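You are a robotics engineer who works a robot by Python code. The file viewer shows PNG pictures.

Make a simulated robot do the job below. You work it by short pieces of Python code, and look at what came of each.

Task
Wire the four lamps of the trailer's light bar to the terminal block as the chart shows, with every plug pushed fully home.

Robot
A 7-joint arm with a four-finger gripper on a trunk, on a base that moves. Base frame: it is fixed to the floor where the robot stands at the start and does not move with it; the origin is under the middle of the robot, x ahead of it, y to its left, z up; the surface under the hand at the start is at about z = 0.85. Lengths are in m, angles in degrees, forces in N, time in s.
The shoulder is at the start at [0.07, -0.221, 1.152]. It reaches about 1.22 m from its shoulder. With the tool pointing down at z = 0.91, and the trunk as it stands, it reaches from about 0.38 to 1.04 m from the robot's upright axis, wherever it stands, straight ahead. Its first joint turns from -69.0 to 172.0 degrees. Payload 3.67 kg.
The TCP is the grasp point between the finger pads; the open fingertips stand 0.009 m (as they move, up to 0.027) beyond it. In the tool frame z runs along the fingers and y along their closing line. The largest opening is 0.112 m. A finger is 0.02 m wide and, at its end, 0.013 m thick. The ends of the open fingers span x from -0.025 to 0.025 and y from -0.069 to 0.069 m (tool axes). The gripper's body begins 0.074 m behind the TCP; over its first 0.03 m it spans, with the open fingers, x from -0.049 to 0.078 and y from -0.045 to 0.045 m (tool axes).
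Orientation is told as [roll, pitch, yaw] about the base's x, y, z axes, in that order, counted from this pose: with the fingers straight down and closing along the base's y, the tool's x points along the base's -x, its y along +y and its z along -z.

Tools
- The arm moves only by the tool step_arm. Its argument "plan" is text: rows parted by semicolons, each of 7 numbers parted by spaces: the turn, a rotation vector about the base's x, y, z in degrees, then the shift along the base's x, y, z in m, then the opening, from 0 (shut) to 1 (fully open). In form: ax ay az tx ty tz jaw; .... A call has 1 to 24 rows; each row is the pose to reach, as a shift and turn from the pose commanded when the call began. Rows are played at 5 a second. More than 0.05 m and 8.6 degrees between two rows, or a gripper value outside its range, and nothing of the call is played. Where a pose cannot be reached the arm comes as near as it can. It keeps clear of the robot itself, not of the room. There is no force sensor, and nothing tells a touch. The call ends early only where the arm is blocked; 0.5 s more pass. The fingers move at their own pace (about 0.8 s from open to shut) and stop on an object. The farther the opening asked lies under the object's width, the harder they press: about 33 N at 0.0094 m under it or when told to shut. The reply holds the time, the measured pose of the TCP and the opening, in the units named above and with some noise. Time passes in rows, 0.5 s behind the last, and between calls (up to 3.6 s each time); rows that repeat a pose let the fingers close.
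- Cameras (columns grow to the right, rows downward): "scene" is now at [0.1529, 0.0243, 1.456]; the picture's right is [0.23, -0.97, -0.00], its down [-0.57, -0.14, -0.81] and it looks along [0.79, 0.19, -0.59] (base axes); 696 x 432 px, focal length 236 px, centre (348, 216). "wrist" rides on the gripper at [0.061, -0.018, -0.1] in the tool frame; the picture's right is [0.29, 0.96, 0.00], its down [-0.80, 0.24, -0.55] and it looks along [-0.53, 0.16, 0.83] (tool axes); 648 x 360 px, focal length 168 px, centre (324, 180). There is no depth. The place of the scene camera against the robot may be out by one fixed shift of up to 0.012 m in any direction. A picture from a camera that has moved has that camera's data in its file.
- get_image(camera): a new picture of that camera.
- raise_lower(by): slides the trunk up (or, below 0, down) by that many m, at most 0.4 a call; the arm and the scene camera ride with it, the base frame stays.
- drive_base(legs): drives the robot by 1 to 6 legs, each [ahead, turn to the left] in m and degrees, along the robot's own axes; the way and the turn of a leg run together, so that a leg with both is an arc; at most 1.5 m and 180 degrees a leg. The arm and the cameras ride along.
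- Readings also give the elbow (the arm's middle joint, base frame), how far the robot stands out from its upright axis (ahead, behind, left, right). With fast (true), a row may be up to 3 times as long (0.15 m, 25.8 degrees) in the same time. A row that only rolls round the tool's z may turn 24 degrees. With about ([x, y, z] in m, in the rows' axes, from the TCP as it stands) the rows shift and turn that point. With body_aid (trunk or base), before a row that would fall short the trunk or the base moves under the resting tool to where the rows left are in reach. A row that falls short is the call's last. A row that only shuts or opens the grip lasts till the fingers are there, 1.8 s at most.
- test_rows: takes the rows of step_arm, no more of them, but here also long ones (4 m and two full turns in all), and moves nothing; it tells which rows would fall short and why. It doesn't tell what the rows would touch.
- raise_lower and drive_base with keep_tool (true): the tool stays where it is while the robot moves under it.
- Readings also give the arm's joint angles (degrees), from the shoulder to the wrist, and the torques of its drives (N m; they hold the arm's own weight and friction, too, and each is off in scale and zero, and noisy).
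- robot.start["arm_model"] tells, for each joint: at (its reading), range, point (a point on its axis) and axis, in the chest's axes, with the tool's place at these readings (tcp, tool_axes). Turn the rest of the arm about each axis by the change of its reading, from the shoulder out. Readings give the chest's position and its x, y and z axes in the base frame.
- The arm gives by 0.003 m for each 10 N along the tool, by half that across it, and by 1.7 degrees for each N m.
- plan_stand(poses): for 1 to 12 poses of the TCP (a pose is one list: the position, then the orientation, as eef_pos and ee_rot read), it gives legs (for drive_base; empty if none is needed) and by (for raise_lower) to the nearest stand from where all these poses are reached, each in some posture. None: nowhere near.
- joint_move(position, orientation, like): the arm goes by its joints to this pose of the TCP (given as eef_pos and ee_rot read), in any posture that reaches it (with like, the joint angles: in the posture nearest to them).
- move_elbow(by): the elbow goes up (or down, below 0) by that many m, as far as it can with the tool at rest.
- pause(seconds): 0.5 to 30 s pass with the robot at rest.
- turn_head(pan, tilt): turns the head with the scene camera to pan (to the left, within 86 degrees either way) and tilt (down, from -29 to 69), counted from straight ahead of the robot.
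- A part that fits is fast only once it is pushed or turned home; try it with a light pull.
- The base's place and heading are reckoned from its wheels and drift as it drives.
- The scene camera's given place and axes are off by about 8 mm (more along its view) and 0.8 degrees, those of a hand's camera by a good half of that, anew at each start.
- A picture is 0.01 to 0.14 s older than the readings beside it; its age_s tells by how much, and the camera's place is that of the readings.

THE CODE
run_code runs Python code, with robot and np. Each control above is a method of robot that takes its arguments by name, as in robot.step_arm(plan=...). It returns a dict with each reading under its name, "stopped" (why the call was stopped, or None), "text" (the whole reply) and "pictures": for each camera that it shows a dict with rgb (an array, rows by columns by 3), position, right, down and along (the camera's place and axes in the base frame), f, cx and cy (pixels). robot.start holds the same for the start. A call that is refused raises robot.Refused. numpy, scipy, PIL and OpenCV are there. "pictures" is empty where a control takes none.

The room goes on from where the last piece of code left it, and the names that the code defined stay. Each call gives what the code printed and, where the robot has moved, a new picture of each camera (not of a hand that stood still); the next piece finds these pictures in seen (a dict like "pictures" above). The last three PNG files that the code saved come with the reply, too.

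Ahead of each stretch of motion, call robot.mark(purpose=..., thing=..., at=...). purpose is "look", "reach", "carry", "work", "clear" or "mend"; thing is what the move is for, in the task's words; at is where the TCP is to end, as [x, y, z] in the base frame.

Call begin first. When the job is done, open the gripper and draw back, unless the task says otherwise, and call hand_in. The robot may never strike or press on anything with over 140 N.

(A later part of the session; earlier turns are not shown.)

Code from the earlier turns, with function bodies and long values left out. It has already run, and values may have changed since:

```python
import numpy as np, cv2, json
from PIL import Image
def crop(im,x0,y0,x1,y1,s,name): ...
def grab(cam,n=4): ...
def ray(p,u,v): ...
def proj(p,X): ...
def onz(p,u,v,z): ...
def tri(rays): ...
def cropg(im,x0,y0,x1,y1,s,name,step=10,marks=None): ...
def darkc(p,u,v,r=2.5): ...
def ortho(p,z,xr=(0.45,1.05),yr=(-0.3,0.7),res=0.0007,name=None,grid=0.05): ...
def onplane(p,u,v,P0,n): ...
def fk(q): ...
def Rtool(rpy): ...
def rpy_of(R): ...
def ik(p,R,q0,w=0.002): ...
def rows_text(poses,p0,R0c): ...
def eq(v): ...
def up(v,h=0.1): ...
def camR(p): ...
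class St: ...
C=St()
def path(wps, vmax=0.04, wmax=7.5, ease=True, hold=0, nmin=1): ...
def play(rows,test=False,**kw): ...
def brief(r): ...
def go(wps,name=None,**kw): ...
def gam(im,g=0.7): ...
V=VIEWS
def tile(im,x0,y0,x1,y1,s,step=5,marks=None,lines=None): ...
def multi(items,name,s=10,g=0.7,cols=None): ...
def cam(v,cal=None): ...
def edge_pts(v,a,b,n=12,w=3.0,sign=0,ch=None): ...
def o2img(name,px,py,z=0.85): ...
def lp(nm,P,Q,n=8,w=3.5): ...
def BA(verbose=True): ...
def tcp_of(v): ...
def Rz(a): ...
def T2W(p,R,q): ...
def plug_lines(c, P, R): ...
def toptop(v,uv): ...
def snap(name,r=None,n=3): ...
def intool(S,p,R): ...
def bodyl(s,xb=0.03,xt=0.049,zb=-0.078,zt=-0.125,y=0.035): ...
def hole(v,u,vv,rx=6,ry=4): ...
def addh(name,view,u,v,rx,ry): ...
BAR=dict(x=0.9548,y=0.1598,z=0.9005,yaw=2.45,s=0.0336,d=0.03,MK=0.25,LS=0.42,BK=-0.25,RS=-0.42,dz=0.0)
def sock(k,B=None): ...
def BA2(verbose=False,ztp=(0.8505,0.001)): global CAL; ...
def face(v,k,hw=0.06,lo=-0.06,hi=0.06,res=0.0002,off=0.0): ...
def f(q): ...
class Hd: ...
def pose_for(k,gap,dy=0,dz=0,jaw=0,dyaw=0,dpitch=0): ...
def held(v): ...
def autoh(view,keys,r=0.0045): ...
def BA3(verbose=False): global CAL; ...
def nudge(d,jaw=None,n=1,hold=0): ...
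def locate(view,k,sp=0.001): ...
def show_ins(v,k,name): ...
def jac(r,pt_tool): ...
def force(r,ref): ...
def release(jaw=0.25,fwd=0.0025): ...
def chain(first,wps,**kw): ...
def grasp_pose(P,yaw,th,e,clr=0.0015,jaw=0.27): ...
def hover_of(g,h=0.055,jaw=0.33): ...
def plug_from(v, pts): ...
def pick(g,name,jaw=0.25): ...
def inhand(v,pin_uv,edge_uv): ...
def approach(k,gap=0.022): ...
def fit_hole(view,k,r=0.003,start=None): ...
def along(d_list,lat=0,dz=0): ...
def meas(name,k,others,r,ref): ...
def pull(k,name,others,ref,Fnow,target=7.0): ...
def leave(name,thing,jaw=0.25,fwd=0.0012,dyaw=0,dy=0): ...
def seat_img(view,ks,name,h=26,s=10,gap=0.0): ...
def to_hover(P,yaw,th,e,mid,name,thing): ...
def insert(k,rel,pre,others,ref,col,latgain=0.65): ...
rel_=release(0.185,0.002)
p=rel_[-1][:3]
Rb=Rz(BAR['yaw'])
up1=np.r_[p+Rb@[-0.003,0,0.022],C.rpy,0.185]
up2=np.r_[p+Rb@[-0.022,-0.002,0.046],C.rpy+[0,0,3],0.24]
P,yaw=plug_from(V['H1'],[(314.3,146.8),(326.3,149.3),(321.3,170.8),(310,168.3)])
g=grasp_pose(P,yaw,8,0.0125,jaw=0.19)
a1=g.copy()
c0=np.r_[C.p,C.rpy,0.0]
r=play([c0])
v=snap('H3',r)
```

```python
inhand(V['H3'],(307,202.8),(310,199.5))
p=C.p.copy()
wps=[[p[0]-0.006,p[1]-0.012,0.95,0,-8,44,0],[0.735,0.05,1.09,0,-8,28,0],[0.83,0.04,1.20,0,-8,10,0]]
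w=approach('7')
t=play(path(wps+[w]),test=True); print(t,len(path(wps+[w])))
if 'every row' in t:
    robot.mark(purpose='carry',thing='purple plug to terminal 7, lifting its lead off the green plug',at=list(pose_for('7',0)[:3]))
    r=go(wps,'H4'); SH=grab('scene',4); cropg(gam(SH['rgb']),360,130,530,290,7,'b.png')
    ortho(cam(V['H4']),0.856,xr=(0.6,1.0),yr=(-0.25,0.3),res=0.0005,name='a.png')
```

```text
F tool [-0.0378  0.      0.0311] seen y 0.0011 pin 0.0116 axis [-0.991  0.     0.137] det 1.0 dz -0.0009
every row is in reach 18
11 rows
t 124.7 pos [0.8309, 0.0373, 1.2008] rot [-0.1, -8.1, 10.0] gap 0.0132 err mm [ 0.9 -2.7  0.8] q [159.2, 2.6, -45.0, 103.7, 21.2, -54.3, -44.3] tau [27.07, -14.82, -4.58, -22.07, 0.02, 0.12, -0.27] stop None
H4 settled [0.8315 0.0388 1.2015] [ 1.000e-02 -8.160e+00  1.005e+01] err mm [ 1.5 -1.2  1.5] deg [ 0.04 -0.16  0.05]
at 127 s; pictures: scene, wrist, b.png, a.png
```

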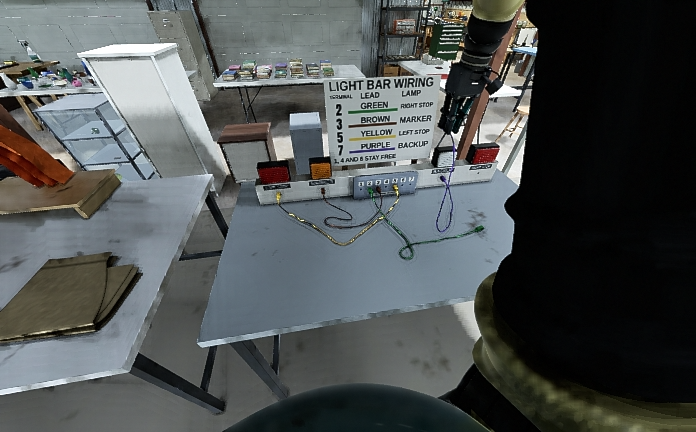

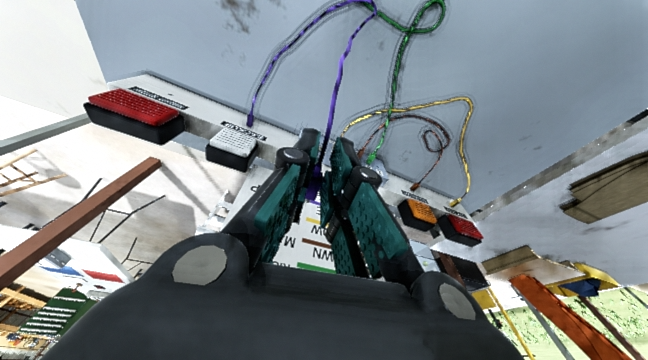

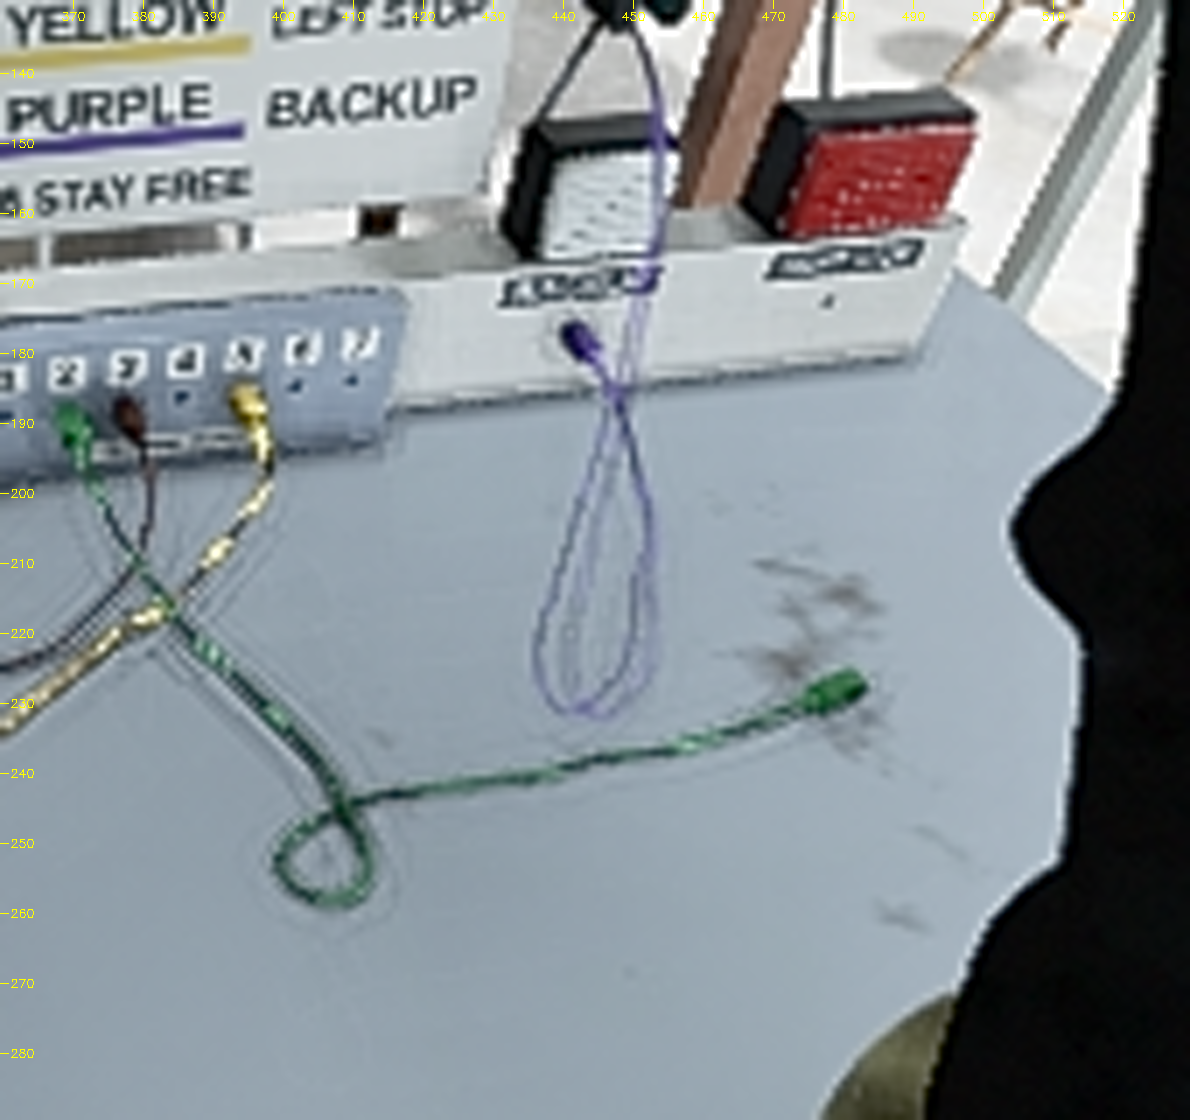

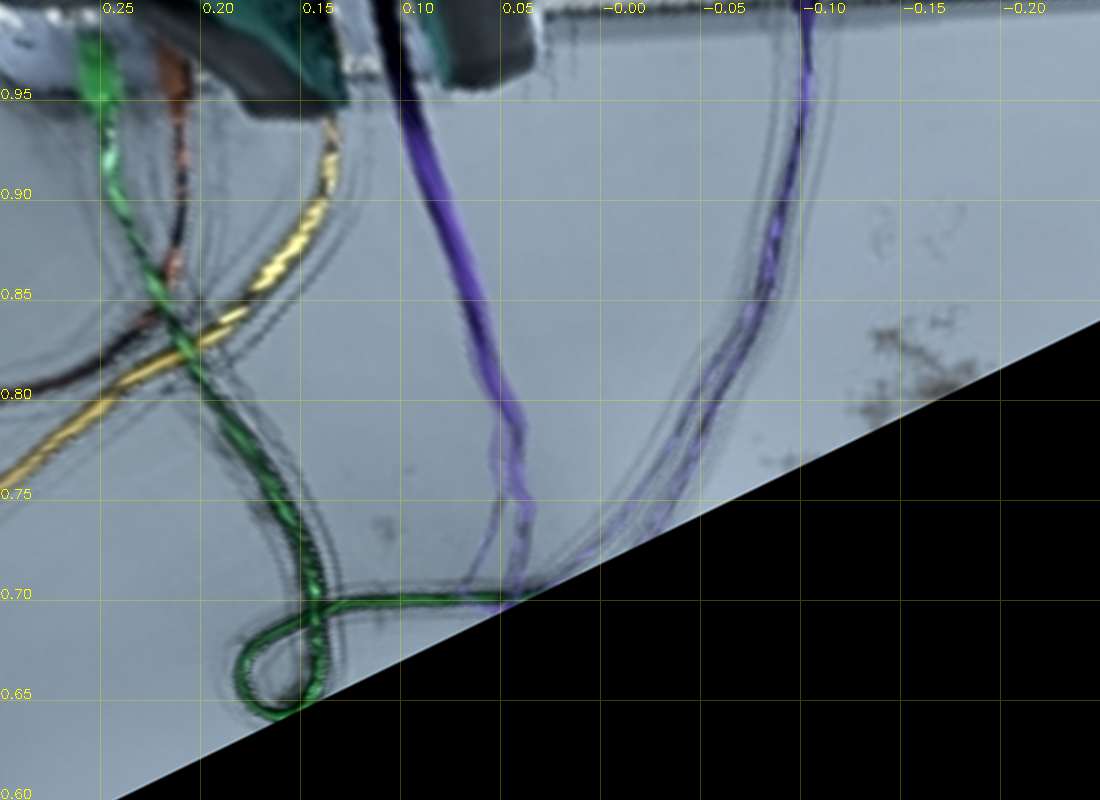

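```python
w=approach('7'); mid=pose_for('7',0.036,dy=0.002,dz=0.03)
wps=[[0.868,0.068,1.08,0,-8,4,0],mid,w]
t=play(path(wps,vmax=0.035),test=True); print(t)
if 'every row' in t:
    r=go(wps,'H5',vmax=0.035); print(r['chest axes'][2])
    fit_hole('H5','7'); rel,ax=locate('H5','7'); show_ins(V['H5'],'7','a.png')
    Image.fromarray(tile(V['H5']['rgb'],0,0,648,360,2.5,step=0,marks=[proj(cam(V['H5']),sock(k)) for k in ['1','4','6','RS']])).save('b.png')
```

```text
every row is in reach
10 rows
t 129.2 pos [0.8965, 0.0514, 0.9244] rot [0.0, -8.1, 2.5] gap 0.0132 err mm [-1.4 -2.1 -0.5] q [138.4, 13.9, -34.5, 103.2, 31.3, -30.8, -42.6] tau [36.35, -16.88, -4.54, -15.13, 0.01, 0.25, -0.31] stop None
H5 settled [0.8971 0.0515 0.9237] [ 0.1  -8.04  2.42] err mm [-0.7 -2.  -1.2] deg [0.09 0.22 0.07]
[0.0004, -0.0002, 1.0]
7 H5 [ 3.0557e+02  2.0996e+02  9.3220e+01 -2.4400e+00  1.0000e+00  1.9000e-01] pred [305.36 210.07]
H5 F rel socket (along,left,up) mm [-22.81  -1.69  -1.58] axis yaw/up deg [0.06 0.19] corr [-0.19  0.1  -0.04] true-cmd [-0.64 -1.81 -1.23] cost 0.0
at 129 s; pictures: scene, wrist, a.png, b.png
```

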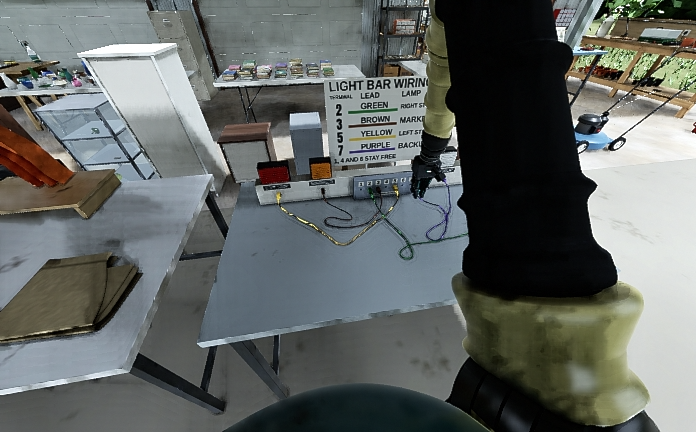

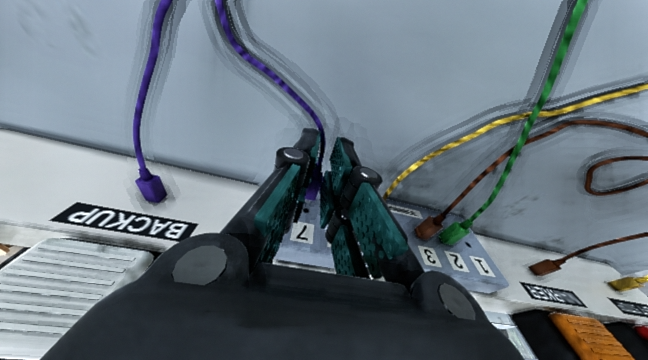

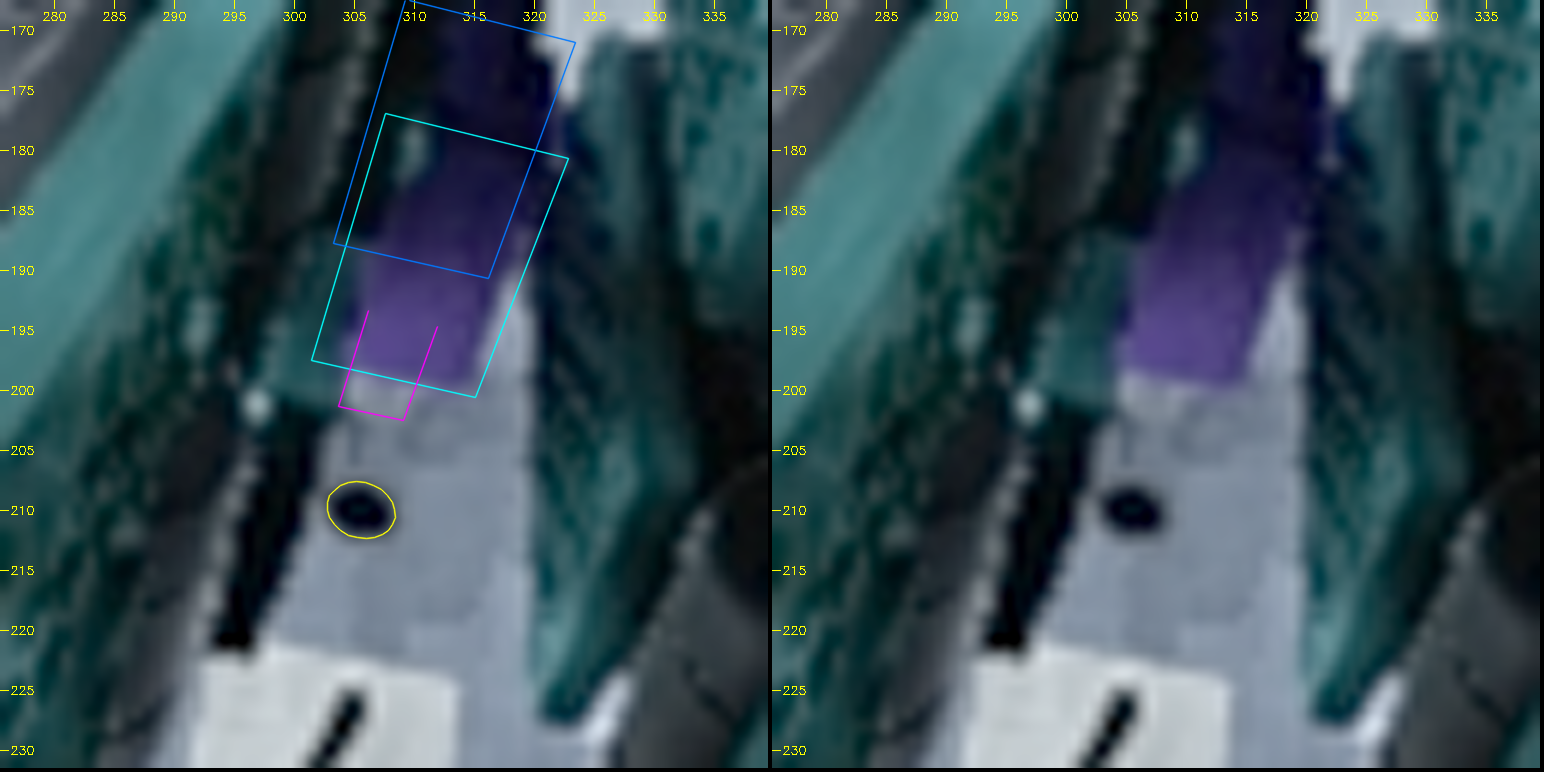

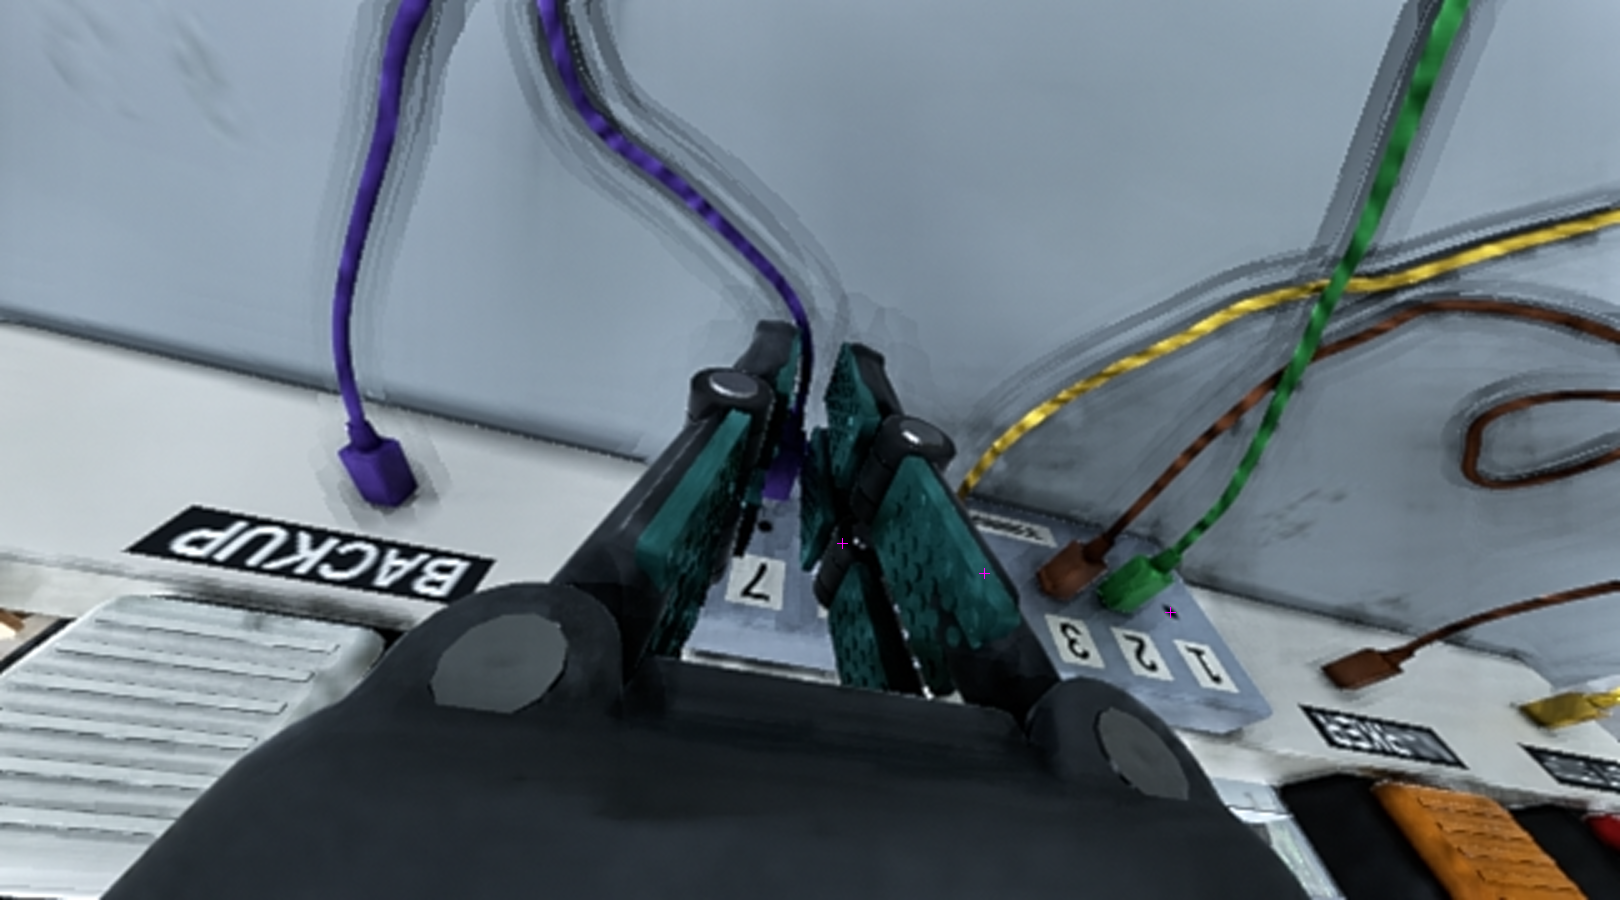

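```python
snap('H5b',V['H5']['read']); fit_hole('H5b','7'); autoh('H5b',['1'],r=0.005); rel,ax=locate('H5b','7')
REF=V['H5']['read']
res=insert('7',rel,'H6',['1'],REF,'purple')
```

```text
H5b settled [0.8971 0.0515 0.9237] [ 0.1  -8.04  2.42] err mm [-0.7 -2.  -1.2] deg [0.09 0.22 0.07]
7 H5b [ 3.0557e+02  2.0995e+02  9.0690e+01 -2.6300e+00  1.0000e+00  1.9000e-01] pred [305.36 210.07]
1 [467.58 244.23] [-0.01 -0.09] | 
H5b F rel socket (along,left,up) mm [-22.94  -1.71  -1.47] axis yaw/up deg [0.07 0.19] corr [-0.19  0.07 -0.22] true-cmd [-0.78 -1.84 -1.12] cost 0.1
t 130.1 pos [0.9122, 0.0532, 0.9261] rot [0.1, -7.8, 2.6] gap 0.0132 err mm [-2.  -2.1  0.3] q [137.1, 13.8, -34.3, 100.7, 31.0, -32.6, -41.6] tau [36.94, -15.47, -4.99, -20.35, 0.4, 1.74, -0.18] stop None
H6a settled [0.9111 0.0538 0.9263] [ 0.08 -7.77  2.62] err mm [-3.1 -1.5  0.5] deg [0.06 0.49 0.27]
force by hand (along,left,up) N [ 6.9 -2.4 -1.2] M [ 0.03  0.04 -0.  ] res [-0.07  1.52  0.08 -1.41 -0.03 -0.06  0.02]
1 [475.67 236.8 ] [ 1.34 -0.15] | 
H6a F rel socket (along,left,up) mm [-8.11 -0.32  0.58] axis yaw/up deg [ 0.22 -0.08] corr [-0.76  0.33  0.57] true-cmd [-2.27 -1.72  0.25] cost 0.6
t 131.0 pos [0.9191, 0.0542, 0.9266] rot [0.2, -6.9, 2.5] gap 0.0132 err mm [-9.3 -2.2  0.6] q [135.9, 13.4, -34.5, 98.8, 30.6, -34.6, -40.3] tau [42.68, -21.64, -1.05, -37.9, 2.39, 6.34, -0.3] stop None
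H6b settled [0.9196 0.0536 0.9263] [ 0.16 -6.91  2.47] err mm [-8.8 -2.8  0.3] deg [0.11 1.35 0.13]
force by hand (along,left,up) N [31.6 -2.1  0.4] M [-0.03  0.11  0.11] res [-1.26  0.81  0.45 -3.76 -0.19 -0.12  0.04]
1 [480.94 233.56] [-0.38 -0.01] | 
H6b F rel socket (along,left,up) mm [-1.06 -0.08  0.26] axis yaw/up deg [ 0.14 -0.95] corr [ 0.19 -0.04 -0.17] true-cmd [-9.01 -2.22  0.31] cost 0.0
t 131.7 pos [0.9183, 0.0552, 0.9255] rot [-0.2, -8.1, 2.3] gap 0.0132 err mm [ 1.9 -0.7 -0.5] q [136.9, 13.6, -34.2, 100.2, 30.9, -32.3, -40.8] tau [37.85, -16.25, -4.69, -11.98, -0.54, -1.81, -0.28] stop None
H6c settled [0.9201 0.0549 0.926 ] [-0.22 -8.18  2.2 ] err mm [ 3.7 -1.   0. ] deg [-0.22  0.07 -0.2 ]
force by hand (along,left,up) N [-10.4   2.4   5.8] M [ 0.03  0.03 -0.06] res [ 0.06  1.15  0.37 -1.09 -0.04 -0.05  0.06]
1 [482.39 234.17] [-0.47  1.16] | 
H6c F rel socket (along,left,up) mm [-0.77  0.74  0.01] axis yaw/up deg [-0.16  0.29] corr [ 0.41 -1.07 -0.03] true-cmd [ 2.67 -0.52 -0.83] cost 0.8
at 132 s; pictures: scene, wrist, a.png
```

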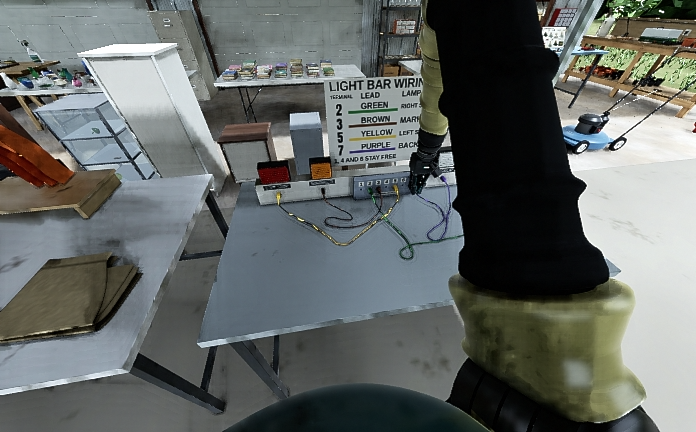

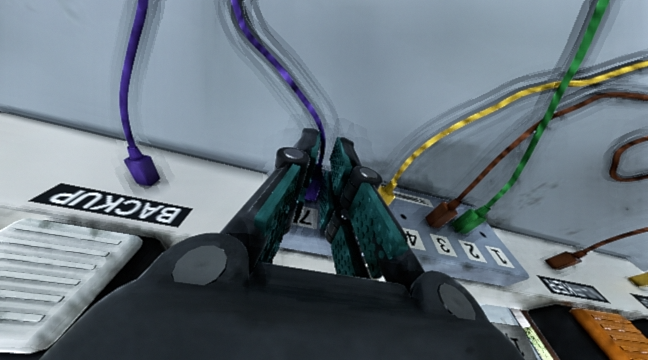

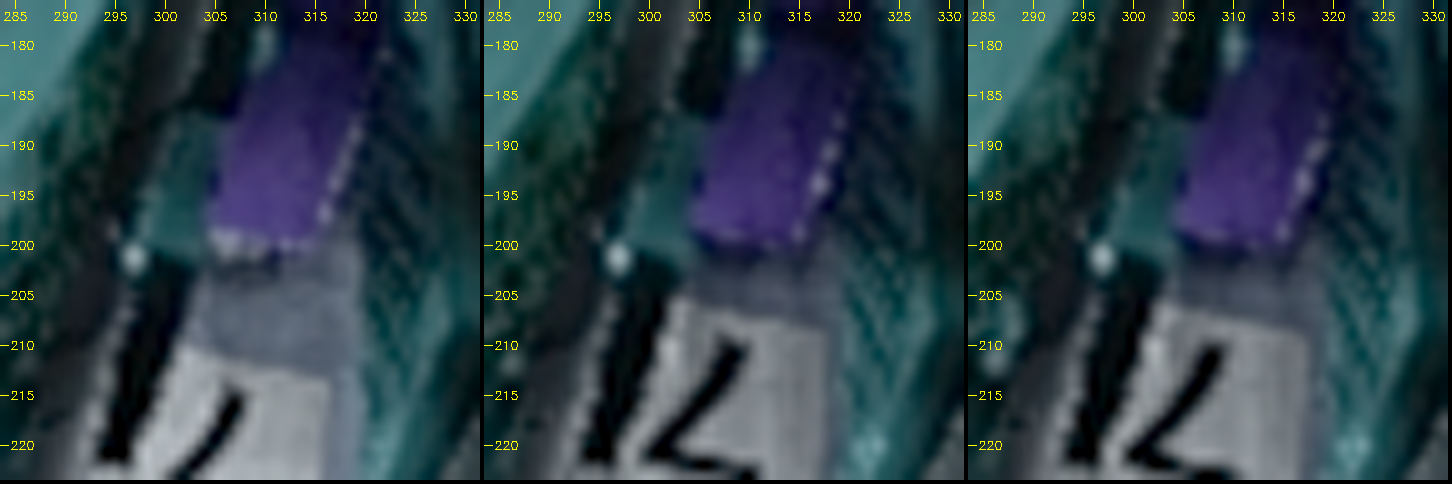

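```python
Pg=onz(SH,479.2,228.2,0.858); Pt=onz(SH,467,233.5,0.854); d=Pg-Pt; print(Pg,np.degrees(np.arctan2(d[1],d[0])))
Pg=Pg+[-0.006,0.001,0]; yg=np.degrees(np.arctan2(d[1],d[0]))
r=leave('H7','purple plug in terminal 7',fwd=0.002,dyaw=-3); snap('H7',r)
r=to_hover(Pg,yg,8,0.012,[[0.80,-0.02,0.985,0,-8,yg/2,0.33]],'I1','green lead, second plug')
```

```text
[ 0.73405598 -0.12571031  0.858     ] -74.00016475027168
t 133.7 pos [0.8907, 0.0529, 0.9676] rot [-0.1, -8.1, -0.7] gap 0.0298 err mm [ 0.3 -1.9 -0.4] q [141.3, 10.8, -36.9, 104.2, 31.2, -34.1, -39.2] tau [35.46, -15.81, -4.46, -16.82, -0.05, 0.03, -0.3] stop None
H7 settled [0.8902 0.0531 0.969 ] [-0.03 -8.12 -0.65] err mm [-0.2 -1.7  1. ] deg [-0.03  0.13 -0.02]
every row is in reach
11 rows
t 136.3 pos [0.7191, -0.0982, 0.9355] rot [0.1, -8.1, -74.0] gap 0.0363 err mm [-1.3 -0.3 -1. ] q [135.8, 9.1, -56.7, 117.8, 52.6, -33.0, -0.8] tau [30.08, -16.28, -11.41, -12.04, -0.22, 0.12, -0.25] stop None
I1 settled [ 0.7199 -0.0987  0.9366] [  0.17  -8.21 -74.03] err mm [-0.5 -0.8  0.1] deg [-0.16 -0.22 -0.01]
at 136 s; pictures: scene, wrist, a.png
```

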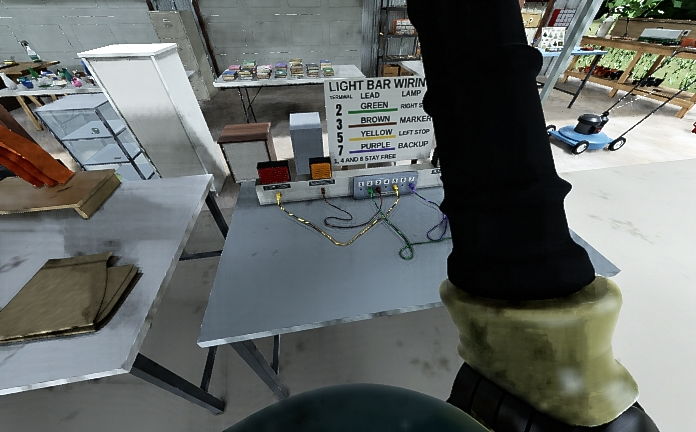

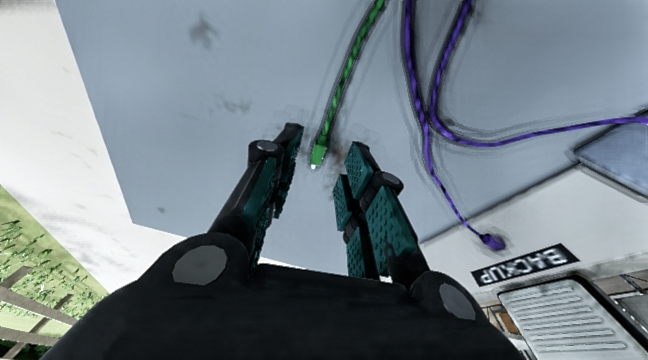

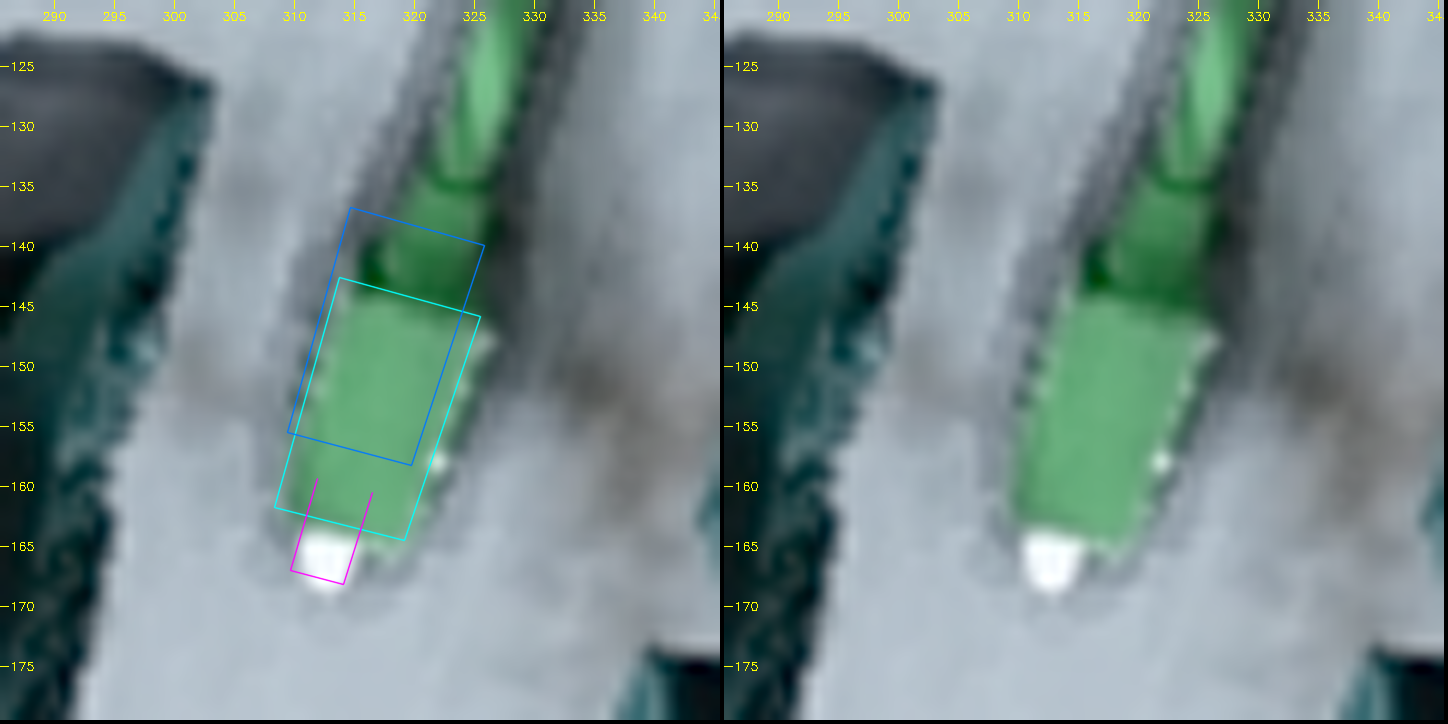

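```python
P,yaw=plug_from(V['I1'],[(314,143.2),(326.4,146.4),(320,166),(308.8,163.1)])
g=grasp_pose(P,yaw,8,0.012); print(g.round(4))
r=pick(g,'I2')
```

```text
plug [ 0.7295 -0.1261  0.8565] -73.1 sides [0.0137 0.0274 0.0136 0.0271]
[  0.7214  -0.0994   0.8815   0.      -8.     -73.0853   0.27  ]
t 138.1 pos [0.7198, -0.0994, 0.8816] rot [-0.1, -8.1, -73.2] gap 0.0133 err mm [-1.6  0.   0.1] q [134.1, 14.1, -52.1, 117.3, 54.7, -26.8, -3.4] tau [29.34, -16.7, -9.71, -9.94, -0.14, 0.15, -0.23] stop None
I2 settled [ 0.7198 -0.0999  0.8811] [ -0.1   -7.98 -73.29] err mm [-1.6 -0.5 -0.4] deg [-0.01  0.1  -0.21]
at 138 s; pictures: scene, wrist, a.png
```

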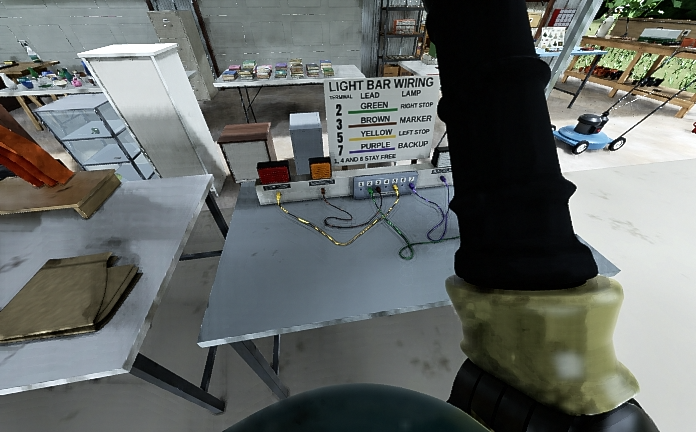

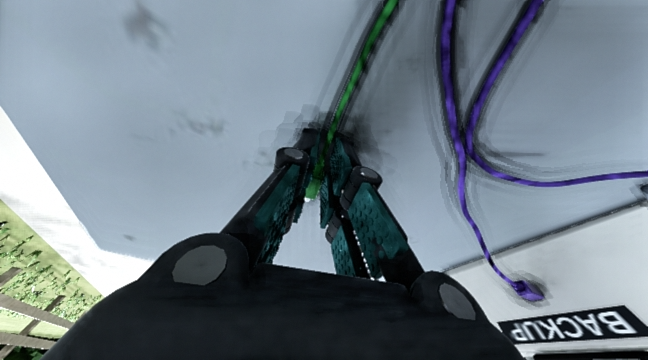

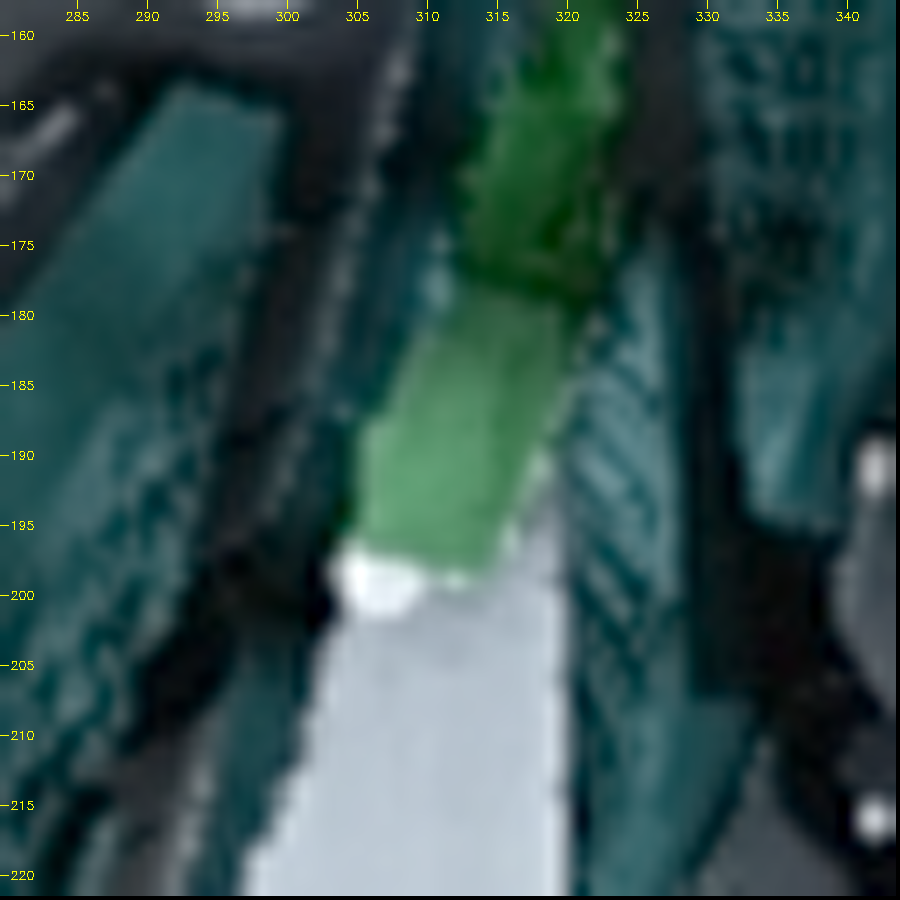

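```python
inhand(V['I2'],(306.8,201.8),(310,198.7))
w=approach('RS'); mid=pose_for('RS',0.075,dy=0.022,dz=0.022); mid[5]-=12
p=C.p.copy()
wps=[[p[0]+0.015,p[1]-0.012,0.935,0,-8,-68,0],[0.80,-0.175,0.965,0,-8,-42,0],mid]
t=play(path(wps+[w,pose_for('RS',-0.01)],vmax=0.03),test=True); print(t)
if 'every row' in t:
    robot.mark(purpose='carry',thing='green plug to the RIGHT STOP lamp',at=list(pose_for('RS',0)[:3]))
    r=go(wps,'I3',vmax=0.03); print(r['chest axes'][2]); SI=grab('scene',3); cropg(gam(SI['rgb']),350,160,510,280,8,'b.png')
    Image.fromarray(tile(V['I3']['rgb'],0,0,648,360,2.5,step=0)).save('a.png')
```

```text
F tool [-0.0359  0.      0.03  ] seen y 0.0005 pin 0.0113 axis [-0.99   0.     0.139] det 1.0 dz 0.0001
every row is in reach
11 rows
t 140.8 pos [0.8903, -0.2491, 0.9436] rot [0.1, -7.7, -9.8] gap 0.0133 err mm [ 0.9 -5.7 -2.9] q [138.4, 32.4, -50.1, 83.1, 26.5, -43.4, -43.9] tau [29.98, -31.86, -4.07, -19.01, 0.07, -0.09, -0.22] stop None
I3 settled [ 0.8893 -0.248   0.9446] [-0.01 -7.63 -9.82] err mm [-0.1 -4.5 -1.9] deg [ 0.05  0.35 -0.19]
[0.0015, -0.003, 1.0]
at 141 s; pictures: scene, wrist, b.png, a.png
```

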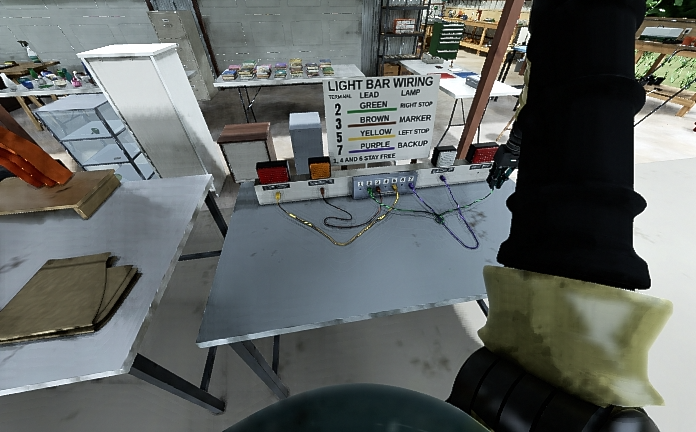

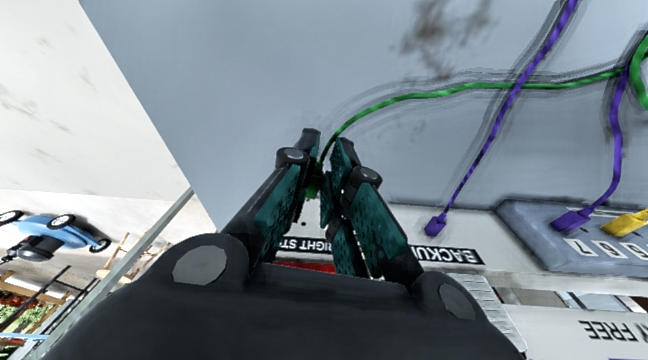

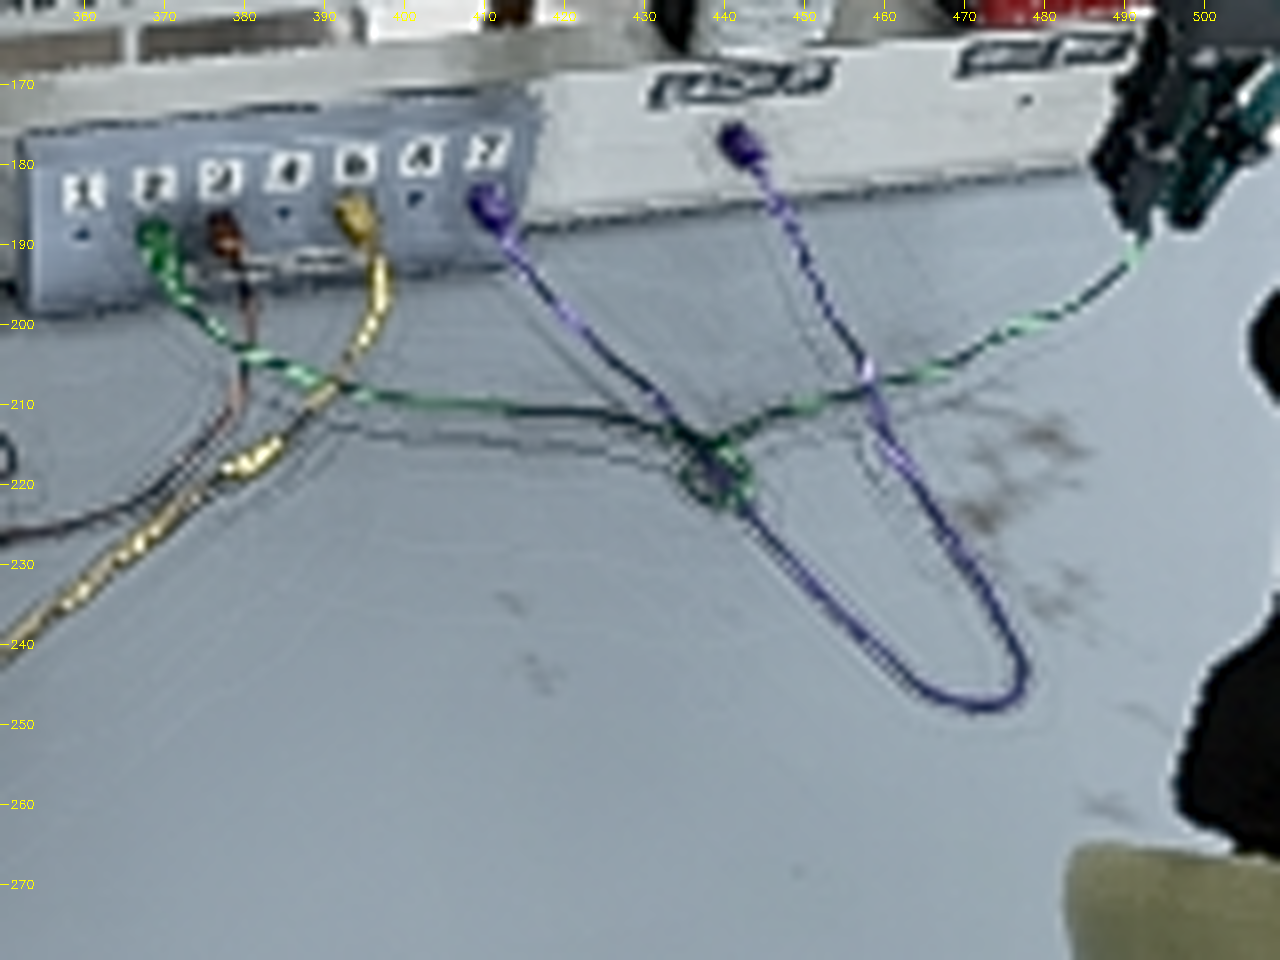

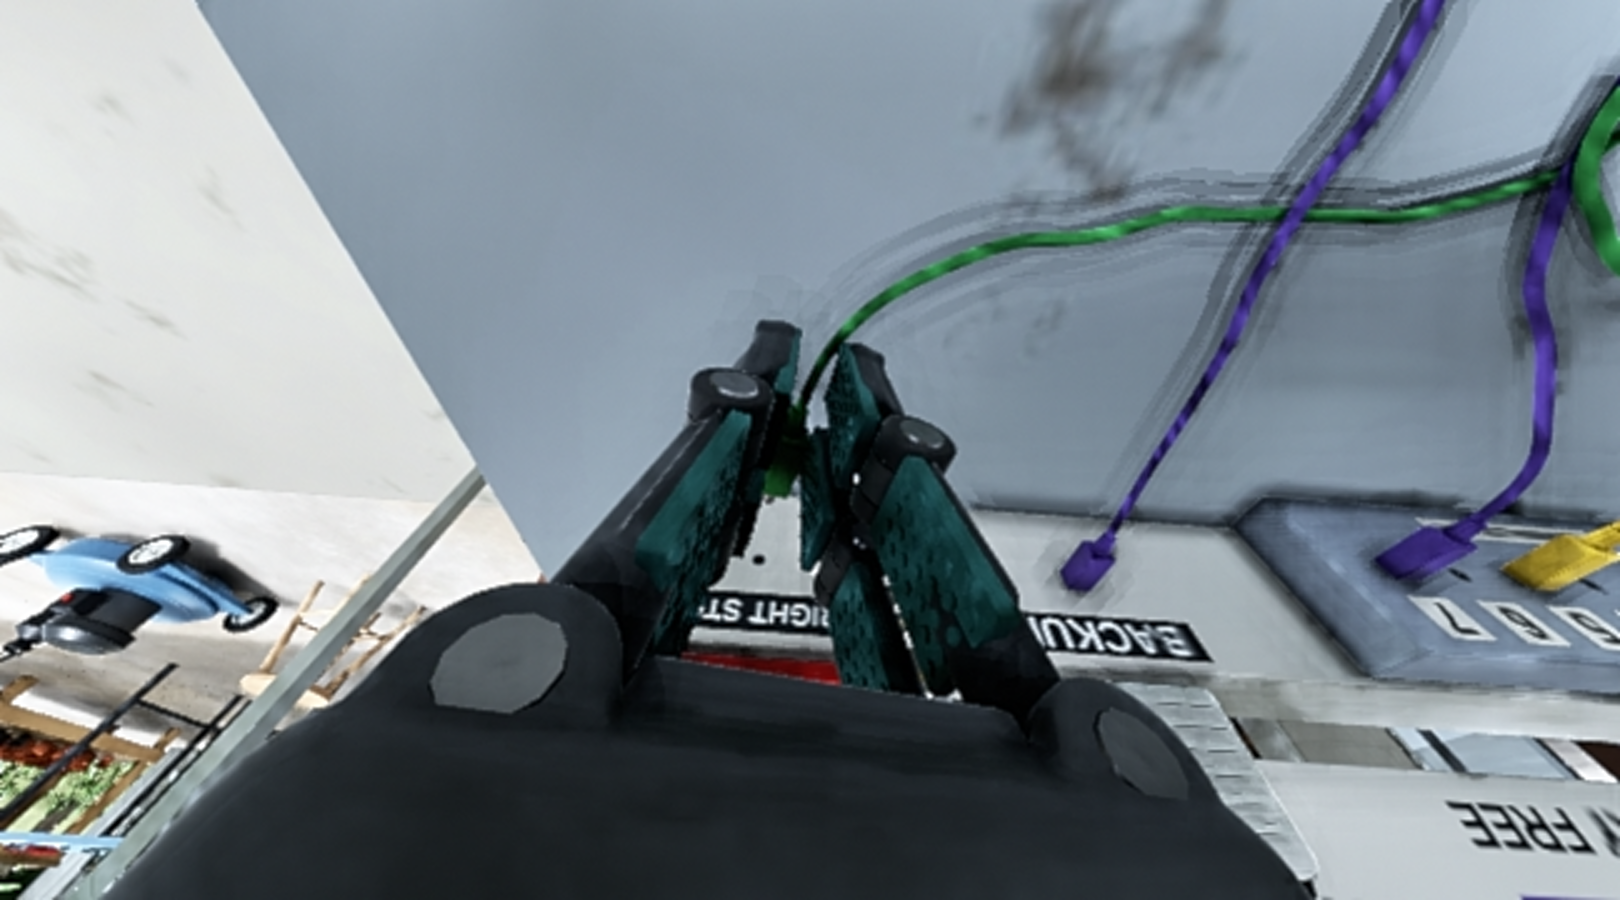

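```python
w=approach('RS',0.024)
r=go([w],'I4',vmax=0.012,wmax=3); print(r['chest axes'][2])
for i in range(3):
    r2=robot.pause(seconds=0.5); print(r2['time'],r2['chest axes'][2],((np.array(r2['eef_pos'])-C.p)*1000).round(1))
    zz=np.array(r2['chest axes'][2][:2]); 
    if i and np.abs(zz-zp).max()<0.0004 and np.abs(zz-np.array(r['chest axes'][2][:2])).max()<0.0005: break
    zp=zz
snap('I5',r2); fit_hole('I5','RS'); rel,ax=locate('I5','RS'); show_ins(V['I5'],'RS','a.png'); force(r2,V['I3']['read'])
Image.fromarray(tile(V['I5']['rgb'],0,0,648,360,2.5,step=0,marks=[proj(cam(V['I5']),sock(k)) for k in ['4','6']])).save('b.png')
```

```text
6 rows
t 143.2 pos [0.9416, -0.2625, 0.9253] rot [-0.2, -8.2, 2.4] gap 0.0133 err mm [0.5 0.8 1.3] q [133.8, 37.1, -45.0, 72.7, 23.7, -47.1, -51.8] tau [30.75, -31.54, -3.54, -20.25, 0.04, 0.11, -0.3] stop None
I4 settled [ 0.9405 -0.2631  0.9253] [-0.11 -8.22  2.43] err mm [-0.5  0.2  1.3] deg [-0.11  0.16  0.05]
[0.0017, -0.0039, 1.0]
143.7 [0.0006, -0.001, 1.0] [ 0.1 -1.5 -1.6]
144.2 [0.0015, -0.0037, 1.0] [ 1.3 -2.3 -2.5]
144.7 [0.0028, -0.0071, 1.0] [ 0.1 -2.4 -0.9]
I5 settled [ 0.9401 -0.2649  0.923 ] [ 0.1  -8.23  2.45] err mm [-1.  -1.5 -1. ] deg [0.09 0.16 0.1 ]
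RS I5 [ 3.0597e+02  2.1060e+02  1.3176e+02 -1.3500e+00  1.0600e+00  1.6000e-01] pred [304.75 210.43]
I5 F rel socket (along,left,up) mm [-24.95  -2.23  -1.43] axis yaw/up deg [0.07 0.24] corr [-1.14 -0.18 -0.09] true-cmd [-0.79 -2.34 -1.12] cost 0.7
force by hand (along,left,up) N [ 0.8 -0.5  0.7] M [-0.04 -0.01  0.11] res [ 1.32  1.06  0.86  0.31 -0.06  0.03 -0.05]
at 145 s; pictures: scene, wrist, a.png, b.png
```

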